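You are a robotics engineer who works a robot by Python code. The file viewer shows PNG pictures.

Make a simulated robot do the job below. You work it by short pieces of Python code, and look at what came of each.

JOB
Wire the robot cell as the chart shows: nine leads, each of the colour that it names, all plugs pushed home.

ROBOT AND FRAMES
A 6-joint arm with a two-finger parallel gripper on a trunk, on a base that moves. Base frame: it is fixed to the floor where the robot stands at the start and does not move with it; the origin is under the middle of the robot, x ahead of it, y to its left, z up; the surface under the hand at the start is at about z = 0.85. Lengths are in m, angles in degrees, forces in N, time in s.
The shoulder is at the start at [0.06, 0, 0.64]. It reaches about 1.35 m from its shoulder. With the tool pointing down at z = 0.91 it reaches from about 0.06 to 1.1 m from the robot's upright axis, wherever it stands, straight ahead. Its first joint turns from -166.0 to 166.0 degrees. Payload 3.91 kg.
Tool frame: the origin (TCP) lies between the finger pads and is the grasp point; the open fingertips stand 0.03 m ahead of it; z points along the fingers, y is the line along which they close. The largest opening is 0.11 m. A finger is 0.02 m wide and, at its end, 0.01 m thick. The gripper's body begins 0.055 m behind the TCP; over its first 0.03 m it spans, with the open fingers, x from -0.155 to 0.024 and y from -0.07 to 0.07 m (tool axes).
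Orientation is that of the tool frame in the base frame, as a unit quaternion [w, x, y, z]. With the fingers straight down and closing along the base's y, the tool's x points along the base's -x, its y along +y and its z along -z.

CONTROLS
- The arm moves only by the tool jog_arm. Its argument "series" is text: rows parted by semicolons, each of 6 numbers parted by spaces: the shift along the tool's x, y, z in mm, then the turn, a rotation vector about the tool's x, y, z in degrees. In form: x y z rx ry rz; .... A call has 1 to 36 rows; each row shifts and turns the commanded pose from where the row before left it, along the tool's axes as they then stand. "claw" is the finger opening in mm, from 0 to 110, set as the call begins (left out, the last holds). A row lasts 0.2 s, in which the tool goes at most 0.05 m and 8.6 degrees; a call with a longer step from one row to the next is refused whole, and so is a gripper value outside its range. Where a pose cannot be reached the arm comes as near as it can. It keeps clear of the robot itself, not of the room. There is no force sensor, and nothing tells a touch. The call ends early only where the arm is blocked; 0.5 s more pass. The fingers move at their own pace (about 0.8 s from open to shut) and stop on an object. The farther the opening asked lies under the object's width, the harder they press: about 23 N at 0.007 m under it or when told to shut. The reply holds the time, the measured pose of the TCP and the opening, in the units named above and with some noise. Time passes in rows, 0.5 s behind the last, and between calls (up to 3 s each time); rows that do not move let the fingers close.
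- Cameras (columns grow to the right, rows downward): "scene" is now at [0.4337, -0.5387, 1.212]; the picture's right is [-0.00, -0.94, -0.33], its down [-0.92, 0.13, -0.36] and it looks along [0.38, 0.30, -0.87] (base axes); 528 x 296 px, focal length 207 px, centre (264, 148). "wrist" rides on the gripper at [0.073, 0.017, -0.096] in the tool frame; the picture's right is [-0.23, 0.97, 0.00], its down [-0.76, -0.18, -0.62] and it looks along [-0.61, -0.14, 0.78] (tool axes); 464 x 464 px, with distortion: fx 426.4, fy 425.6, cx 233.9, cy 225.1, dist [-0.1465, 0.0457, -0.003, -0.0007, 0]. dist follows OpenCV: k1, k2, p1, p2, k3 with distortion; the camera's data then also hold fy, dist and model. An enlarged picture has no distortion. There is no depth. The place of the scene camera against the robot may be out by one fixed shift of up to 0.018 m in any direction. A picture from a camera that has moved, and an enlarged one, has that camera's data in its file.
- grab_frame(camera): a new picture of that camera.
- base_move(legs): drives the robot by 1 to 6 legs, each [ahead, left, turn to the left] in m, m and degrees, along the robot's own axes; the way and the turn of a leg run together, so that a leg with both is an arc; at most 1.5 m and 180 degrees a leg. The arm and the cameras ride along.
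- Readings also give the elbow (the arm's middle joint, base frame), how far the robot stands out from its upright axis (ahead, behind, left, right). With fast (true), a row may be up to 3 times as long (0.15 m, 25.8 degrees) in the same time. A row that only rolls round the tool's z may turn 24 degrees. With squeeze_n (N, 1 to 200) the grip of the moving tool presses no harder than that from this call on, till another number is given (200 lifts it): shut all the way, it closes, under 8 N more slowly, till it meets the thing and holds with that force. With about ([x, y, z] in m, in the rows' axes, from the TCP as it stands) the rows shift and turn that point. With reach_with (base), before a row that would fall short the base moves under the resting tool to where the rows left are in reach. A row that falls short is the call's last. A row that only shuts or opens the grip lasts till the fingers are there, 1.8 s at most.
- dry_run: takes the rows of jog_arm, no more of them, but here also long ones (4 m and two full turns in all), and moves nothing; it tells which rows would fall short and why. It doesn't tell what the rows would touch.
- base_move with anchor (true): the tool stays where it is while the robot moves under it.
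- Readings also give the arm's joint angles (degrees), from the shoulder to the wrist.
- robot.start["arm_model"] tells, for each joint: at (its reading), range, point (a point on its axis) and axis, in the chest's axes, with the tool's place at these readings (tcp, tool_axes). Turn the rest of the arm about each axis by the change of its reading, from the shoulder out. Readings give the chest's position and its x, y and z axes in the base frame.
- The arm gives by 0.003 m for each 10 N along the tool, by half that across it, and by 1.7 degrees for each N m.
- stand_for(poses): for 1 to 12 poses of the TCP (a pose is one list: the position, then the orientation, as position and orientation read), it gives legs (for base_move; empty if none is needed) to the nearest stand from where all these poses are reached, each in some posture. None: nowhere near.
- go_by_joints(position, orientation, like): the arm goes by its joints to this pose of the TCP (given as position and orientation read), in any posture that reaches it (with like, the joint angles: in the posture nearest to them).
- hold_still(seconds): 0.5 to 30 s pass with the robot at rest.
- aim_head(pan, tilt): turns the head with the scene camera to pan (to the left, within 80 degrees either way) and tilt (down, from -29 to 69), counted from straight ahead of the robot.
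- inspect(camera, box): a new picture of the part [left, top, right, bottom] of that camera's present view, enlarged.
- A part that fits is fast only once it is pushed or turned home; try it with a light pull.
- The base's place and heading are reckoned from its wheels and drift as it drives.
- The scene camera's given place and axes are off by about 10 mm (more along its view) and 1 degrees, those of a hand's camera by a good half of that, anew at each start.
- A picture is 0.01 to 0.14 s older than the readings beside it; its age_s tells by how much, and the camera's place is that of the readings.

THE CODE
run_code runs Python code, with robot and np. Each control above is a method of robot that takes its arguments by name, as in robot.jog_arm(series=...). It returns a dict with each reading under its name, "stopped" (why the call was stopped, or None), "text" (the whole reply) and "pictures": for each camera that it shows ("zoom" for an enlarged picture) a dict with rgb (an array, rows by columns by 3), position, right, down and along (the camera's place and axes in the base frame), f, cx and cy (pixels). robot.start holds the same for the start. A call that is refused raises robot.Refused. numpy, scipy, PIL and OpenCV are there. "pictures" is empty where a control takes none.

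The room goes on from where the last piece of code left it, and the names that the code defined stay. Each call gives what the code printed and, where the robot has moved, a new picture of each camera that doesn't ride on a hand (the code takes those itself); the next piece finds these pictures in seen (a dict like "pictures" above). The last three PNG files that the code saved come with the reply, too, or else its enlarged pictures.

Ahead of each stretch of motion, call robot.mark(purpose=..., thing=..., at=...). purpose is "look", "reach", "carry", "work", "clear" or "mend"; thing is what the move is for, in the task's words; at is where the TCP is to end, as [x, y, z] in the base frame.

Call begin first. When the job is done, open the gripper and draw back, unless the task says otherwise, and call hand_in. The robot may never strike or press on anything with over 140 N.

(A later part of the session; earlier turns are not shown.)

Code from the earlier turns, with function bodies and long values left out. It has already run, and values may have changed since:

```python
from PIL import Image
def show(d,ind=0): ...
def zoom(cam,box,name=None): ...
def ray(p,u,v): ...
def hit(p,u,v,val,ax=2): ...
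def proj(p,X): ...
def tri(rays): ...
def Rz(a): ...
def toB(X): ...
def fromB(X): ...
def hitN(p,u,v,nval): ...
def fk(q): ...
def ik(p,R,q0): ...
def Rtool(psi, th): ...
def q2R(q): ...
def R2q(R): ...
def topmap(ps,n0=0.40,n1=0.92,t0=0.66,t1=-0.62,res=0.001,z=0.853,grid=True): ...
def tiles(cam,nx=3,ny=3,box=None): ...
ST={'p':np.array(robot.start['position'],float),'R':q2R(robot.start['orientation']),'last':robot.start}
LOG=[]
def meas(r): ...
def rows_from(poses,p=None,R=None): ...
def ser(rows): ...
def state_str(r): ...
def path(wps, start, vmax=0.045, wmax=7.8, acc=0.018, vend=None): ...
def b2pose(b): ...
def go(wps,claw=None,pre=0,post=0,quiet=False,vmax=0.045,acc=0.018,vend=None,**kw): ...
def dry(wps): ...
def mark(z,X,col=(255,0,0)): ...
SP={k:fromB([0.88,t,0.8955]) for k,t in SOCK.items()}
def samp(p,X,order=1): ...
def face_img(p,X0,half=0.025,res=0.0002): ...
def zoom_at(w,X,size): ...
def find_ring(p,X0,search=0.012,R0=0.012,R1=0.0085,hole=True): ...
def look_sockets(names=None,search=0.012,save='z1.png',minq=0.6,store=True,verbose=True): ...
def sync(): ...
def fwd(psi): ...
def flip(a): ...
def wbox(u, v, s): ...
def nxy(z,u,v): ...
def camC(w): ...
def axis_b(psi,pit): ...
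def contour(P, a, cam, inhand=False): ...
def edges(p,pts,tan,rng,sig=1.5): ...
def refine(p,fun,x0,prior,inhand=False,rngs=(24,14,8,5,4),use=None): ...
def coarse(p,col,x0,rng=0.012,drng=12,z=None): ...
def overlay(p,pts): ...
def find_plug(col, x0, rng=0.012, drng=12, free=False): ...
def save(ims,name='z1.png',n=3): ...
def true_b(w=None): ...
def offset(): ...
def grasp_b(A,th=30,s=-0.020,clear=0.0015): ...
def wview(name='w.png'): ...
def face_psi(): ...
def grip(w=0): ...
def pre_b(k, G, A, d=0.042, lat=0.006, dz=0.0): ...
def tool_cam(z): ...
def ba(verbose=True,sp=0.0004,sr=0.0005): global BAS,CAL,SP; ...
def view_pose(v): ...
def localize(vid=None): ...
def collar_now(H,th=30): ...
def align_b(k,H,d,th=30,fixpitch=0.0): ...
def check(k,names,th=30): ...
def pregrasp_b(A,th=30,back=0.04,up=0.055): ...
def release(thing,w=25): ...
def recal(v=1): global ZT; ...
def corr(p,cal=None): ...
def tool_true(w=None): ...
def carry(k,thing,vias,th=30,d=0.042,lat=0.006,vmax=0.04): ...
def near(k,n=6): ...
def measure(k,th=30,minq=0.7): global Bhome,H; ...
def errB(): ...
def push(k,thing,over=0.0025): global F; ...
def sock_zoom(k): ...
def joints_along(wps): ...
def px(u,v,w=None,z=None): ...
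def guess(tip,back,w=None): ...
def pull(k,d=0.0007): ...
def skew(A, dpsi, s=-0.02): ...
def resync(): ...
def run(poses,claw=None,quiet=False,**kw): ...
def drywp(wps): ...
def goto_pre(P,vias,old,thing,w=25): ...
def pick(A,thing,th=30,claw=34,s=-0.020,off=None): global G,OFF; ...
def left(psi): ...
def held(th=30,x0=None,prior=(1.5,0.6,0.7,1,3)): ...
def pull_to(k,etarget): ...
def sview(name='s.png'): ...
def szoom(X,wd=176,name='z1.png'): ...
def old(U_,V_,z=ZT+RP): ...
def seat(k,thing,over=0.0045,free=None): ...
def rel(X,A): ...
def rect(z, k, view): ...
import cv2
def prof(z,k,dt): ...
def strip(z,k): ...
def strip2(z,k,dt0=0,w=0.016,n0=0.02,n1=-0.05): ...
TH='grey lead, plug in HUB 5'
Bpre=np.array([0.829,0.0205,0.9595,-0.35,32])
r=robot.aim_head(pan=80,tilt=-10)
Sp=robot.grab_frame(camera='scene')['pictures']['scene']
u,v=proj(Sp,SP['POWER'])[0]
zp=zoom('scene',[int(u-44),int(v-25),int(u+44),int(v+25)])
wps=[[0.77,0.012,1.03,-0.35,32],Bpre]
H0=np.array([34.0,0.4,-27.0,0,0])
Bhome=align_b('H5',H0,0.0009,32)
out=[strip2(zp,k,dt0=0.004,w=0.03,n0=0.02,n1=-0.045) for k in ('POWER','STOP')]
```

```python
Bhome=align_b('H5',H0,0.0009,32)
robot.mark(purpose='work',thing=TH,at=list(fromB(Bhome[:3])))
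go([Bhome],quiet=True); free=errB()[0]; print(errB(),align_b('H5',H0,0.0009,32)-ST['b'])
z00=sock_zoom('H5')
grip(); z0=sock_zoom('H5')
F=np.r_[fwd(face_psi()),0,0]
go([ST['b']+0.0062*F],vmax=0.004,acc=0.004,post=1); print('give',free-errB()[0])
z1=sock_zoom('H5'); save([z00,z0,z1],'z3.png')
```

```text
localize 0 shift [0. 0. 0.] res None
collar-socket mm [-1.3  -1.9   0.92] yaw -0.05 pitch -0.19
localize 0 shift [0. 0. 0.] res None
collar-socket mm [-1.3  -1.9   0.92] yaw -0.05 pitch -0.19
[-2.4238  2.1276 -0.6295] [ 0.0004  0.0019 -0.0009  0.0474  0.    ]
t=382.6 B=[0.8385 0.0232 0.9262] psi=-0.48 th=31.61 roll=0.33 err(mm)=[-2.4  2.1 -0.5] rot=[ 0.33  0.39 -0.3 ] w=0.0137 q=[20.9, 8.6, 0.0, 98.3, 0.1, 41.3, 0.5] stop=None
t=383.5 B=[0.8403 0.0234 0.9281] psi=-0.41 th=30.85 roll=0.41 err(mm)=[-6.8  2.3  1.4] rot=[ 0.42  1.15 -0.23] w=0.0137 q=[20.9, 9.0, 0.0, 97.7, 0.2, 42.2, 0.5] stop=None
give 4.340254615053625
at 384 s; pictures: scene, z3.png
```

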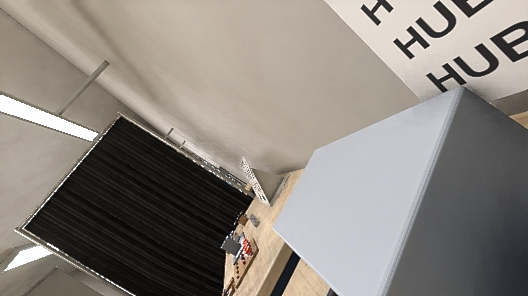

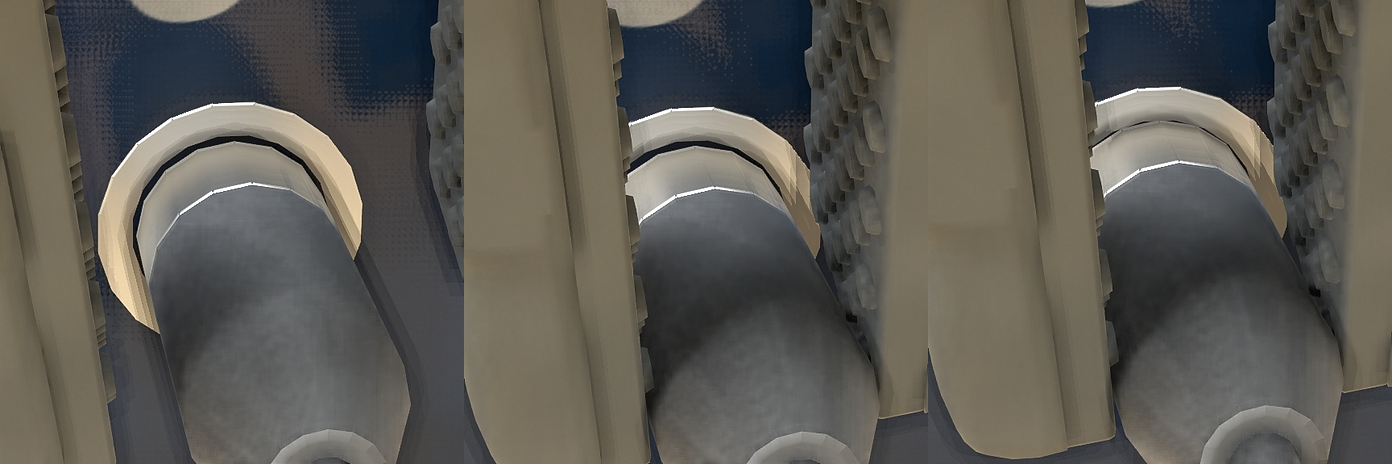

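```python
go([ST['b']-0.0062*F],vmax=0.003,acc=0.004); print('give',free-errB()[0])
z2=sock_zoom('H5'); save([z0,z1,z2],'z3.png')
```

```text
t=384.4 B=[0.8399 0.0234 0.9267] psi=-0.33 th=31.70 roll=0.43 err(mm)=[-1.   2.3 -0. ] rot=[ 0.43  0.3  -0.16] w=0.0137 q=[20.9, 8.6, 0.0, 98.3, 0.2, 41.1, 0.4] stop=None
give -1.4503597769141665
at 384 s; pictures: scene, z3.png
```

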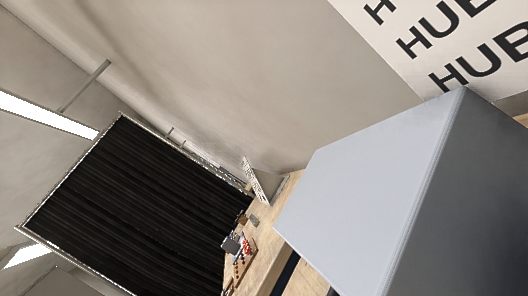

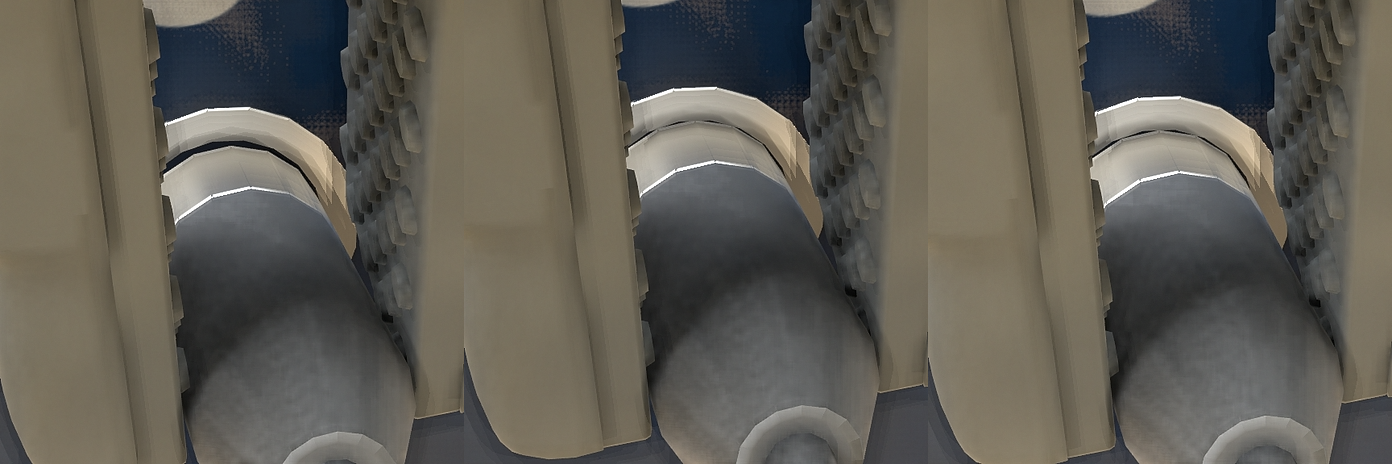

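```python
B5=ST['b'].copy()
up=release(TH)
TH='black lead, plug in HUB 3'
B3=B5+np.r_[toB(SP['H3'])-toB(SP['H5']),0,0]+[0.0004,0,0,0,0]
robot.mark(purpose='mend',thing=TH,at=list(fromB(B3[:3])))
go([B5+[-0.010,0.001,0.024,0,0],(B5+B3)/2+[-0.014,0,0.036,0,0],B3+[-0.010,-0.001,0.024,0,0],B3],vmax=0.025,acc=0.012,vend=0.006)
o=look_sockets(search=0.003,names=['H1','H2','H5','H6'],minq=0.6,save='z2.png')
print(align_b('H3',H0,0.0005,32)-ST['b'])
save([sock_zoom('H3'),sock_zoom('H5'),flip(robot.grab_frame(camera='wrist')['pictures']['wrist']['rgb'])],'z3.png')
```

```text
t=387.3 B=[0.8393 0.0953 0.9261] psi=-0.46 th=31.82 roll=0.37 err(mm)=[-2.4  2.2 -0.7] rot=[ 0.37  0.18 -0.29] w=0.0248 q=[14.8, 9.0, 0.0, 97.8, -4.6, 41.4, 9.2] stop=None
H2 [ 0.58 -0.68] 10.5 8.01 0.43 dep 0.165
H5 [ 0.14 -0.3 ] 10.5 7.86 0.57 dep 0.179
localize 0 shift [0. 0. 0.] res None
collar-socket mm [ 0.08  0.45 -0.62] yaw 0.03 pitch -0.25
[-0.0006 -0.0004  0.0006 -0.0348  0.    ]
at 387 s; pictures: scene, z2.png, z3.png
```

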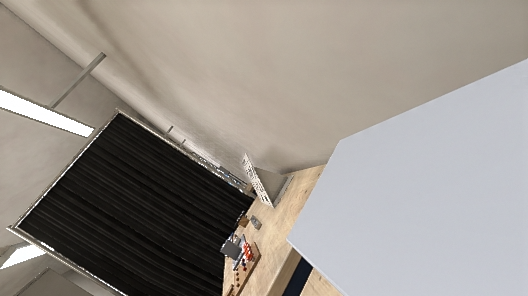

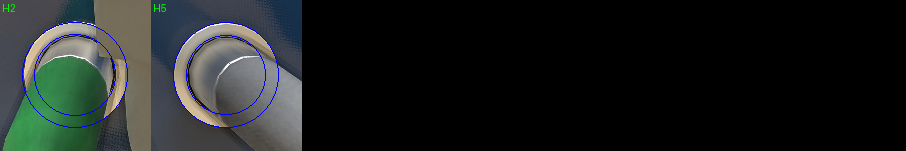

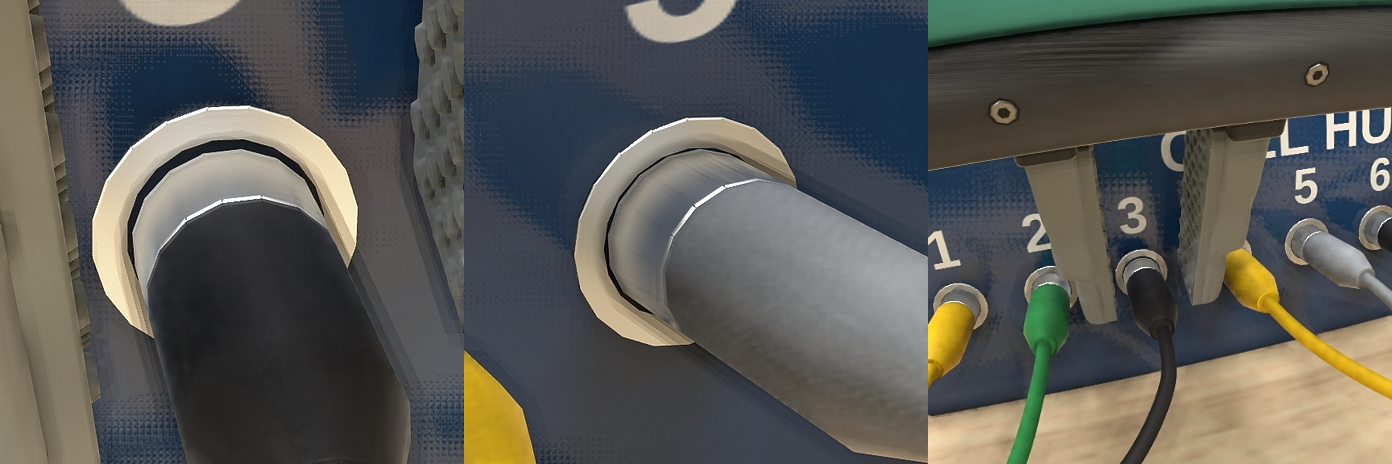

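```python
robot.mark(purpose='work',thing=TH,at=list(fromB(ST['b'][:3])))
free=errB()[0]; z0=sock_zoom('H3')
grip()
go([ST['b']+0.0058*F],vmax=0.004,acc=0.004,post=1); g=free-errB()[0]; print('give',g)
z1=sock_zoom('H3')
go([ST['b']-(g+1.6)*1e-3*F],vmax=0.003,acc=0.004); print('give',free-errB()[0])
save([z0,z1,sock_zoom('H3')],'z3.png')
```

```text
t=387.9 B=[0.8394 0.0952 0.9261] psi=-0.18 th=31.55 roll=0.48 err(mm)=[-2.3  2.1 -0.7] rot=[ 0.48  0.45 -0.  ] w=0.0137 q=[14.8, 9.1, 0.0, 97.7, -4.6, 41.6, 9.2] stop=None
t=388.8 B=[0.8411 0.0959 0.9284] psi=-0.38 th=30.84 roll=0.52 err(mm)=[-6.4  2.8  1.6] rot=[ 0.53  1.17 -0.2 ] w=0.0137 q=[14.8, 9.5, 0.0, 97.1, -4.5, 42.6, 9.2] stop=None
give 3.9902512775432406
t=389.8 B=[0.8408 0.0958 0.9282] psi=-0.22 th=31.82 roll=0.42 err(mm)=[-1.1  2.7  1.4] rot=[ 0.42  0.19 -0.04] w=0.0137 q=[14.9, 9.1, 0.0, 97.6, -4.4, 41.5, 9.1] stop=None
give -1.319820700959685
at 390 s; pictures: scene, z3.png
```

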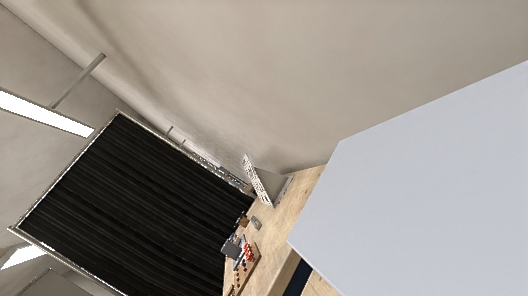

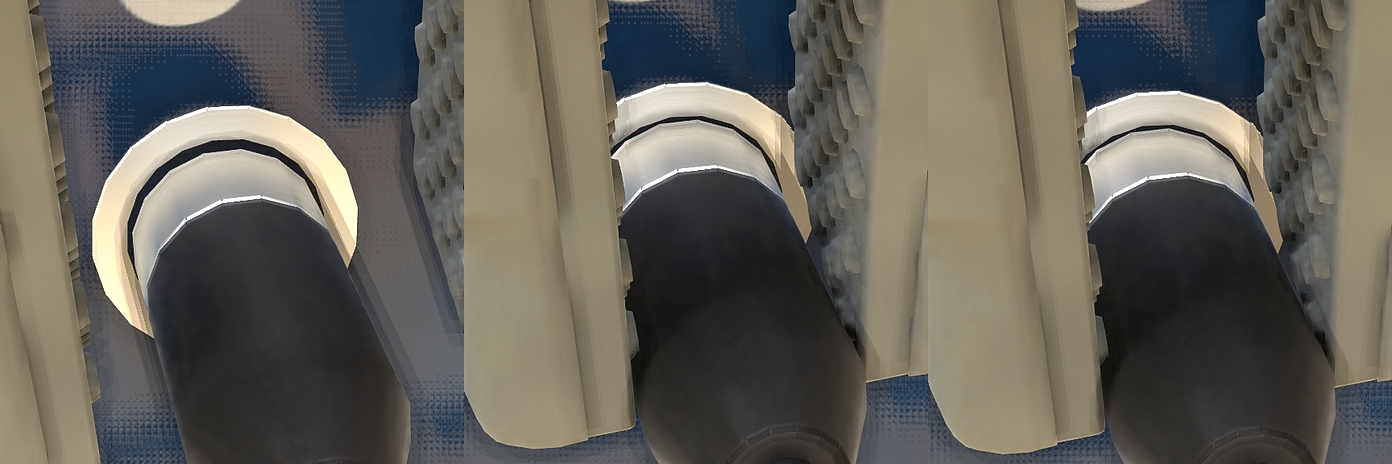

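```python
b0=ST['b'].copy(); n0=toB(meas(ST['last'])[0])[0]; z0=sock_zoom('H3')
go([b0+0.0075*F+[0,0,0.0012,0,0]],vmax=0.004,acc=0.004,post=1); g=free-errB()[0]; print('give',g)
z1=sock_zoom('H3')
go([ST['b']-(g+1.3)*1e-3*F],vmax=0.004,acc=0.004); print('give',free-errB()[0],'moved',(toB(meas(ST['last'])[0])[0]-n0)*1e3)
save([z0,z1,sock_zoom('H3')],'z3.png')
```

```text
t=390.7 B=[0.8404 0.096  0.9282] psi=-0.27 th=30.84 roll=0.49 err(mm)=[-9.   2.9  0.2] rot=[ 0.5   1.16 -0.09] w=0.0137 q=[14.9, 9.5, 0.0, 96.9, -4.1, 42.8, 8.8] stop=None
give 6.567622712080632
t=391.6 B=[0.8402 0.0959 0.928 ] psi=-0.29 th=31.54 roll=0.51 err(mm)=[-1.4  2.7  0. ] rot=[ 0.51  0.46 -0.11] w=0.0137 q=[14.9, 9.1, 0.0, 97.5, -4.2, 41.9, 8.9] stop=None
give -1.0197778560809063 moved -0.6676586407620144
at 392 s; pictures: scene, z3.png
```

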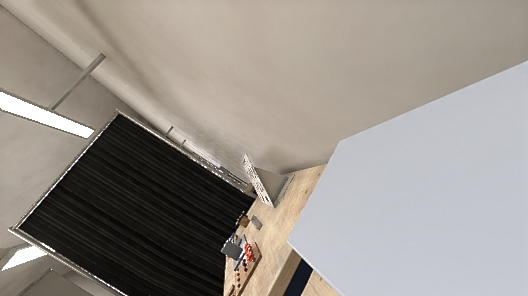

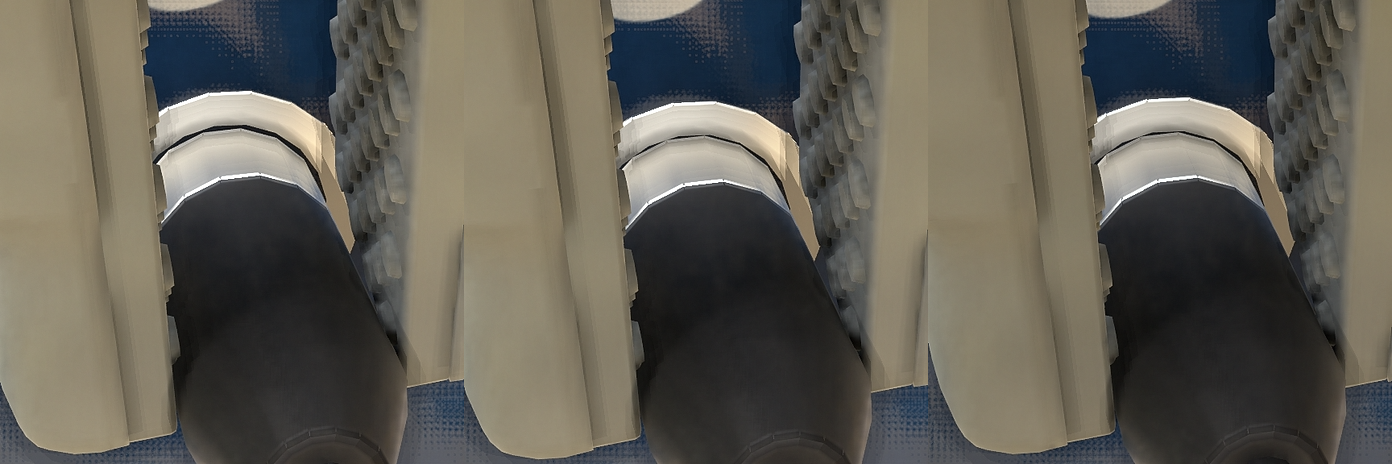

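```python
for p,R,r in LOG:
    b=toB(p)
    if abs(b[1]-0.407)<0.015 and b[0]>0.79:
        zt=toB(R[:,2]); print(np.round(b,4),'th',round(np.degrees(np.arctan2(zt[0],-zt[2])),1),r.get('time'),r.get('opening'),np.round(toB(meas(r)[0]-p)*1e3,1))
print(toB(SP['POWER']))
```

```text
[0.8071 0.4141 0.9228] th 30.0 56.4 None [-3.1  2.2  1.1]
[0.8559 0.4045 0.9226] th 30.0 58.4 None [-8.1  1.6  2.1]
[0.8464 0.4046 0.9226] th 30.0 59.5 None [1.6 1.4 1.3]
[0.8464 0.4046 0.9226] th 30.0 61.0 None [-3.9  3.9  2.7]
[0.8756 0.4068 0.8999]
at 392 s; pictures: none, as the robot has not moved
```

```python
B3=ST['b'].copy()
up=release(TH)
TH='black lead, plug in ROBOT POWER'
BP=np.array([0.8425,0.4044,0.9258,-0.3,32])
wps=[B3+[-0.012,0.002,0.026,0,0],[0.805,0.17,0.985,-0.3,32],[0.805,0.33,0.985,-0.3,32],BP+[-0.012,-0.002,0.026,0,0],BP]
print(drywp(wps))
robot.mark(purpose='mend',thing=TH,at=list(fromB(BP[:3])))
go(wps,vmax=0.045,acc=0.015,vend=0.005)
o=look_sockets(search=0.003,names=['STOP','START','DATA'],minq=0.6,save='z2.png')
print(align_b('POWER',H0,0.0017,32)-ST['b'])
save([sock_zoom('POWER'),sock_zoom('START'),flip(robot.grab_frame(camera='wrist')['pictures']['wrist']['rgb'])],'z3.png')
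```

```text
every row is in reach
t=396.6 B=[0.8428 0.4064 0.9285] psi=-0.53 th=31.75 roll=0.13 err(mm)=[0.3 2.  2.7] rot=[ 0.14  0.25 -0.23] w=0.0248 q=[-8.7, 18.5, 0.0, 84.8, -20.1, 50.0, 39.7] stop=None
STOP [-0.99 -3.59] 11.51 6.98 0.26 dep 0.176
START [-1.88 -0.08] 11.54 8.97 0.42 dep 0.183
localize 0 shift [0. 0. 0.] res None
collar-socket mm [ 1.03 -0.11  1.3 ] yaw -0.23 pitch -0.23
[-0.0027 -0.     -0.0013  0.2253  0.    ]
at 397 s; pictures: scene, z2.png, z3.png
```

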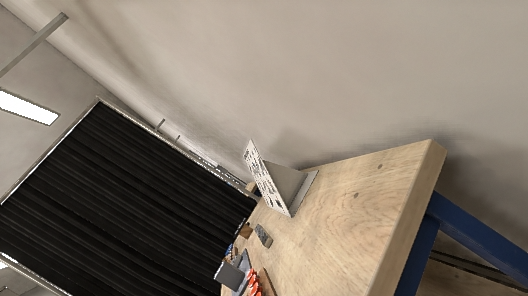

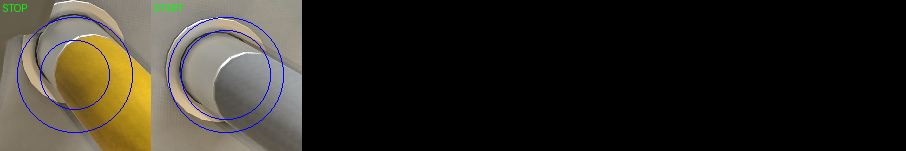

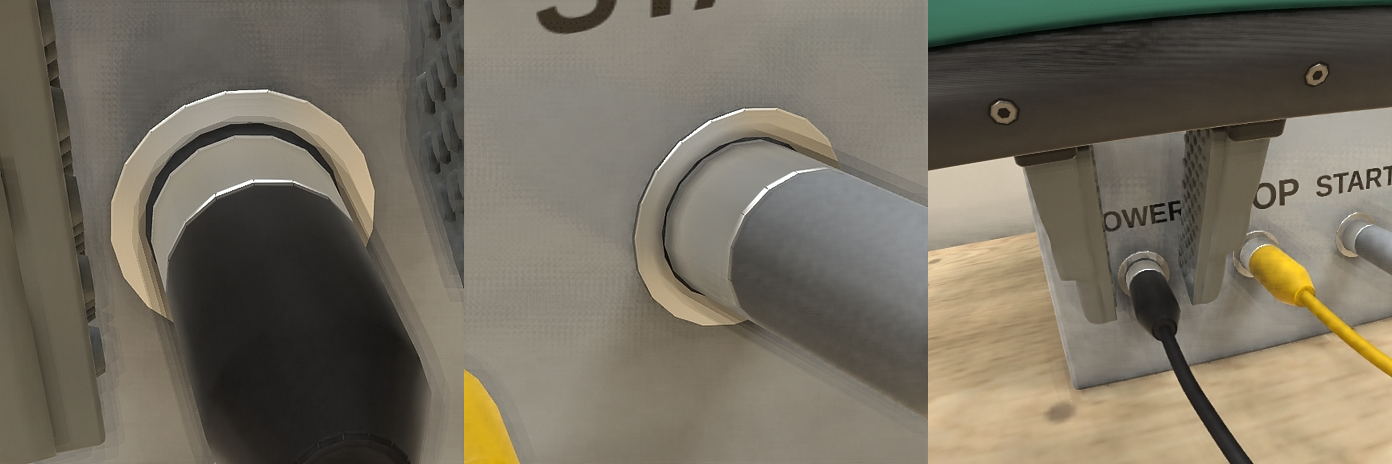

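```python
robot.mark(purpose='work',thing=TH,at=list(fromB(ST['b'][:3])))
z0=sock_zoom('POWER'); b0=ST['b'].copy()
grip(); e0=errB()
go([b0+0.0078*F+[0,0,0.0003,0,0]],vmax=0.004,acc=0.004,post=1)
z1=sock_zoom('POWER')
go([b0+0.0009*F+[0,0,0.0003,0,0]],vmax=0.004,acc=0.004)
save([z0,z1,sock_zoom('POWER')],'z3.png')
```

```text
t=397.2 B=[0.8423 0.4051 0.9268] psi=-0.68 th=31.66 roll=0.04 err(mm)=[-0.2  0.7  1. ] rot=[ 0.04  0.34 -0.38] w=0.0133 q=[-8.6, 18.5, 0.0, 84.8, -20.1, 50.2, 39.6] stop=None
t=398.1 B=[0.8446 0.4053 0.9282] psi=-0.79 th=30.73 roll=-0.11 err(mm)=[-5.7  1.   2.1] rot=[-0.1   1.27 -0.49] w=0.0133 q=[-8.4, 19.1, 0.0, 83.8, -19.4, 51.5, 38.9] stop=None
t=399.6 B=[0.8441 0.4052 0.9278] psi=-0.54 th=31.65 roll=0.11 err(mm)=[0.7 0.8 1.7] rot=[ 0.12  0.35 -0.24] w=0.0132 q=[-8.6, 18.6, 0.0, 84.6, -20.1, 50.2, 39.6] stop=None
at 400 s; pictures: scene, z3.png
```

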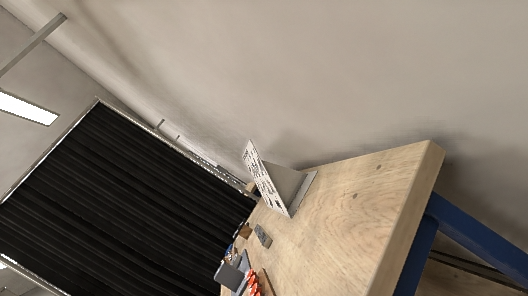

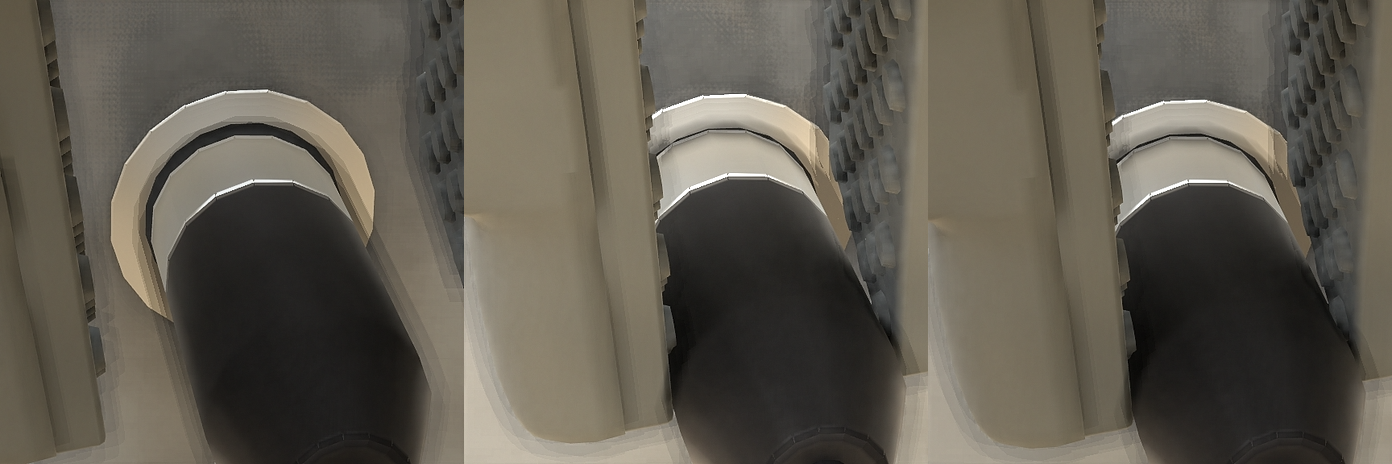

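```python
up=release(TH)
wps=[up,[0.77,0.37,1.03,0,32],[0.67,0.16,1.17,0,32],[0.63,-0.03,1.23,0,32]]
print(drywp(wps))
robot.mark(purpose='clear',thing='wired robot cell',at=list(fromB(np.array(wps[-1][:3]))))
bs=path(wps,ST['b'])
run([b2pose(b) for b in bs[:4]],quiet=True) if False else None
r=go(wps)
robot.mark(purpose='look',thing='wired robot cell',at=list(fromB(np.array(wps[-1][:3]))))
r=robot.aim_head(pan=0,tilt=3); ST['last']=r
S3=sview()
ks=['POWER','STOP','START','DATA','H1','H2','H3','H4','H5','H6','H7','H8','H9','GUARD','PEDAL','RAM','COIL','LAMP']; out=[]
for k in ks:
    u,v=proj(S3,SP[k])[0]; x0=int(np.clip(u-44,0,440)); y0=int(v-20)
    z=zoom('scene',[x0,y0,x0+88,y0+50])
    s=strip2(z,k,dt0=0.006-0.012*(toB(SP[k])[1]),w=0.02,n0=0.018,n1=-0.018).copy(); cv2.putText(s,k,(5,25),0,0.8,(255,0,0),2); out.append(s)
out+= [np.zeros_like(out[0])]*2
Image.fromarray(np.vstack([np.hstack(out[i:i+4]) for i in range(0,20,4)])).save('a.png')
```

```text
every row is in reach
t=405.5 B=[ 0.6295 -0.0271  1.2299] psi=-0.50 th=31.73 roll=0.24 err(mm)=[-0.5  2.9 -0.1] rot=[ 0.24  0.27 -0.5 ] w=0.0255 q=[27.1, -9.9, 0.0, 86.2, 3.3, 71.9, -5.6] stop=None
at 407 s; pictures: scene, s.png, a.png
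```

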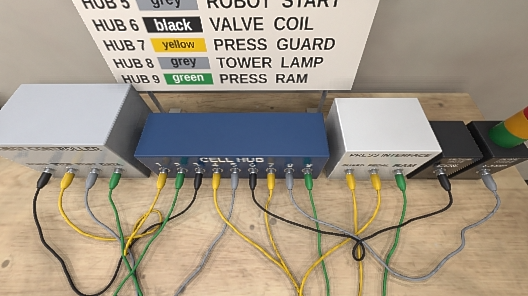

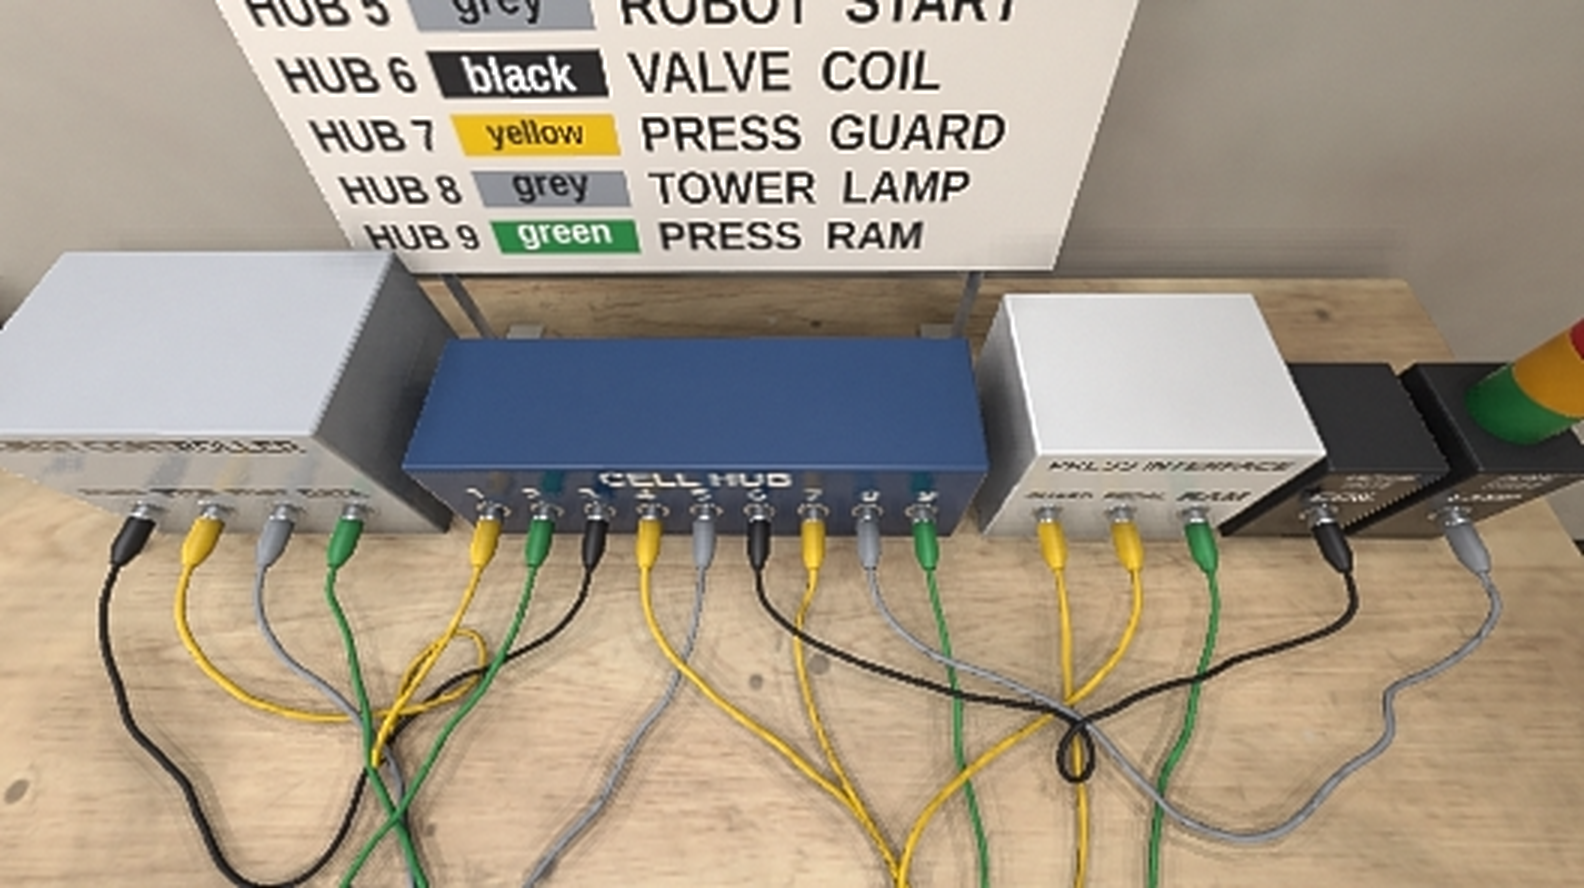

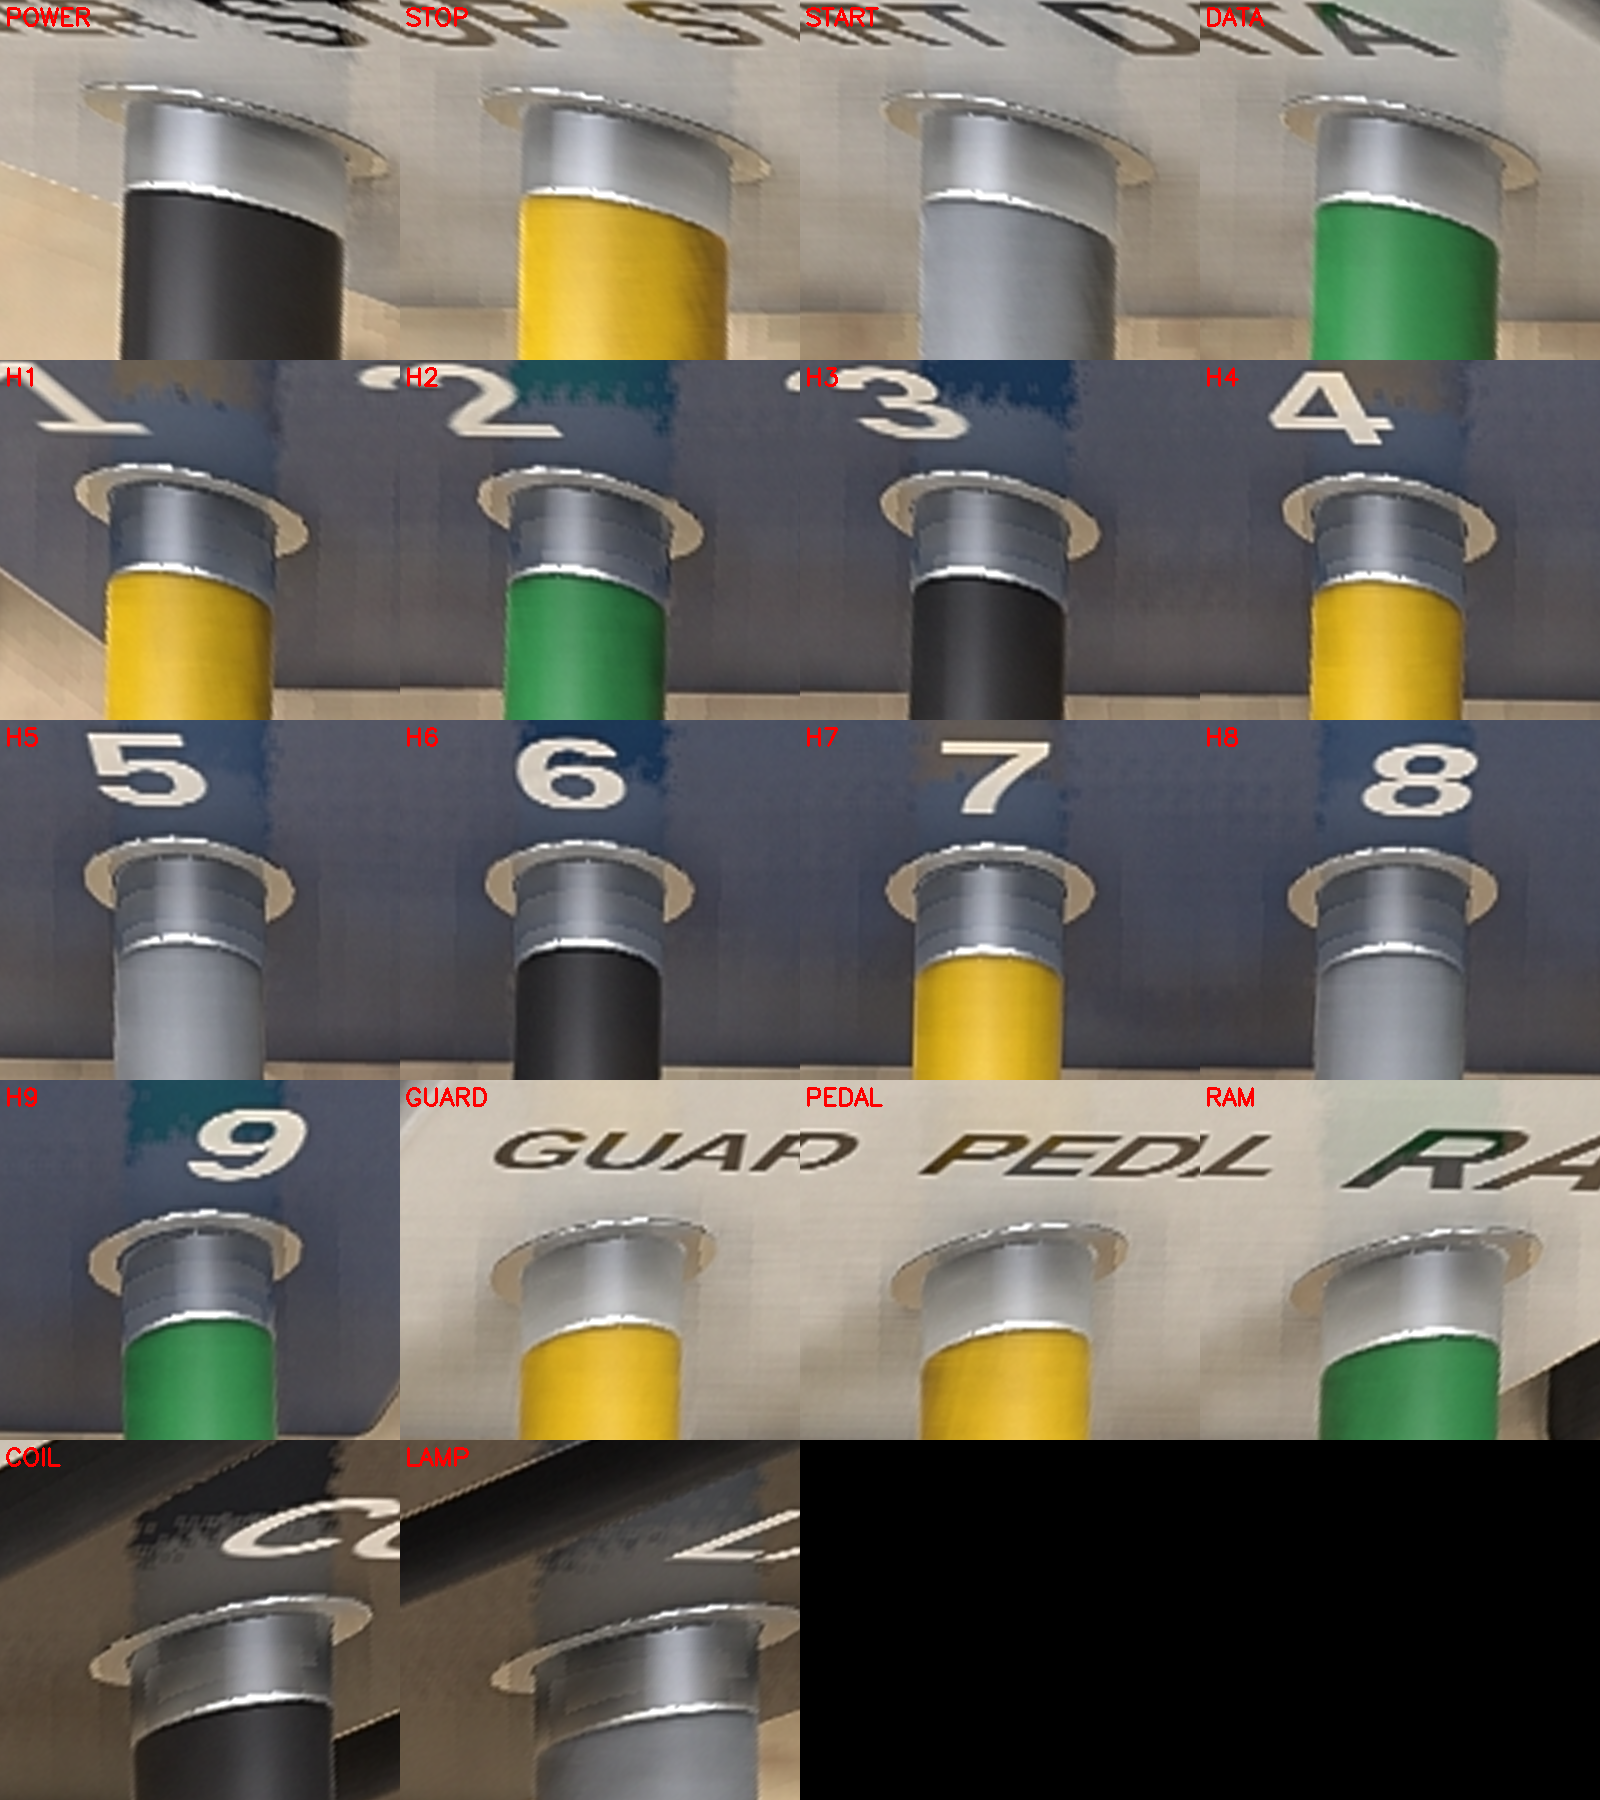

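Request:
hand_in()

```text
Handed in.
```

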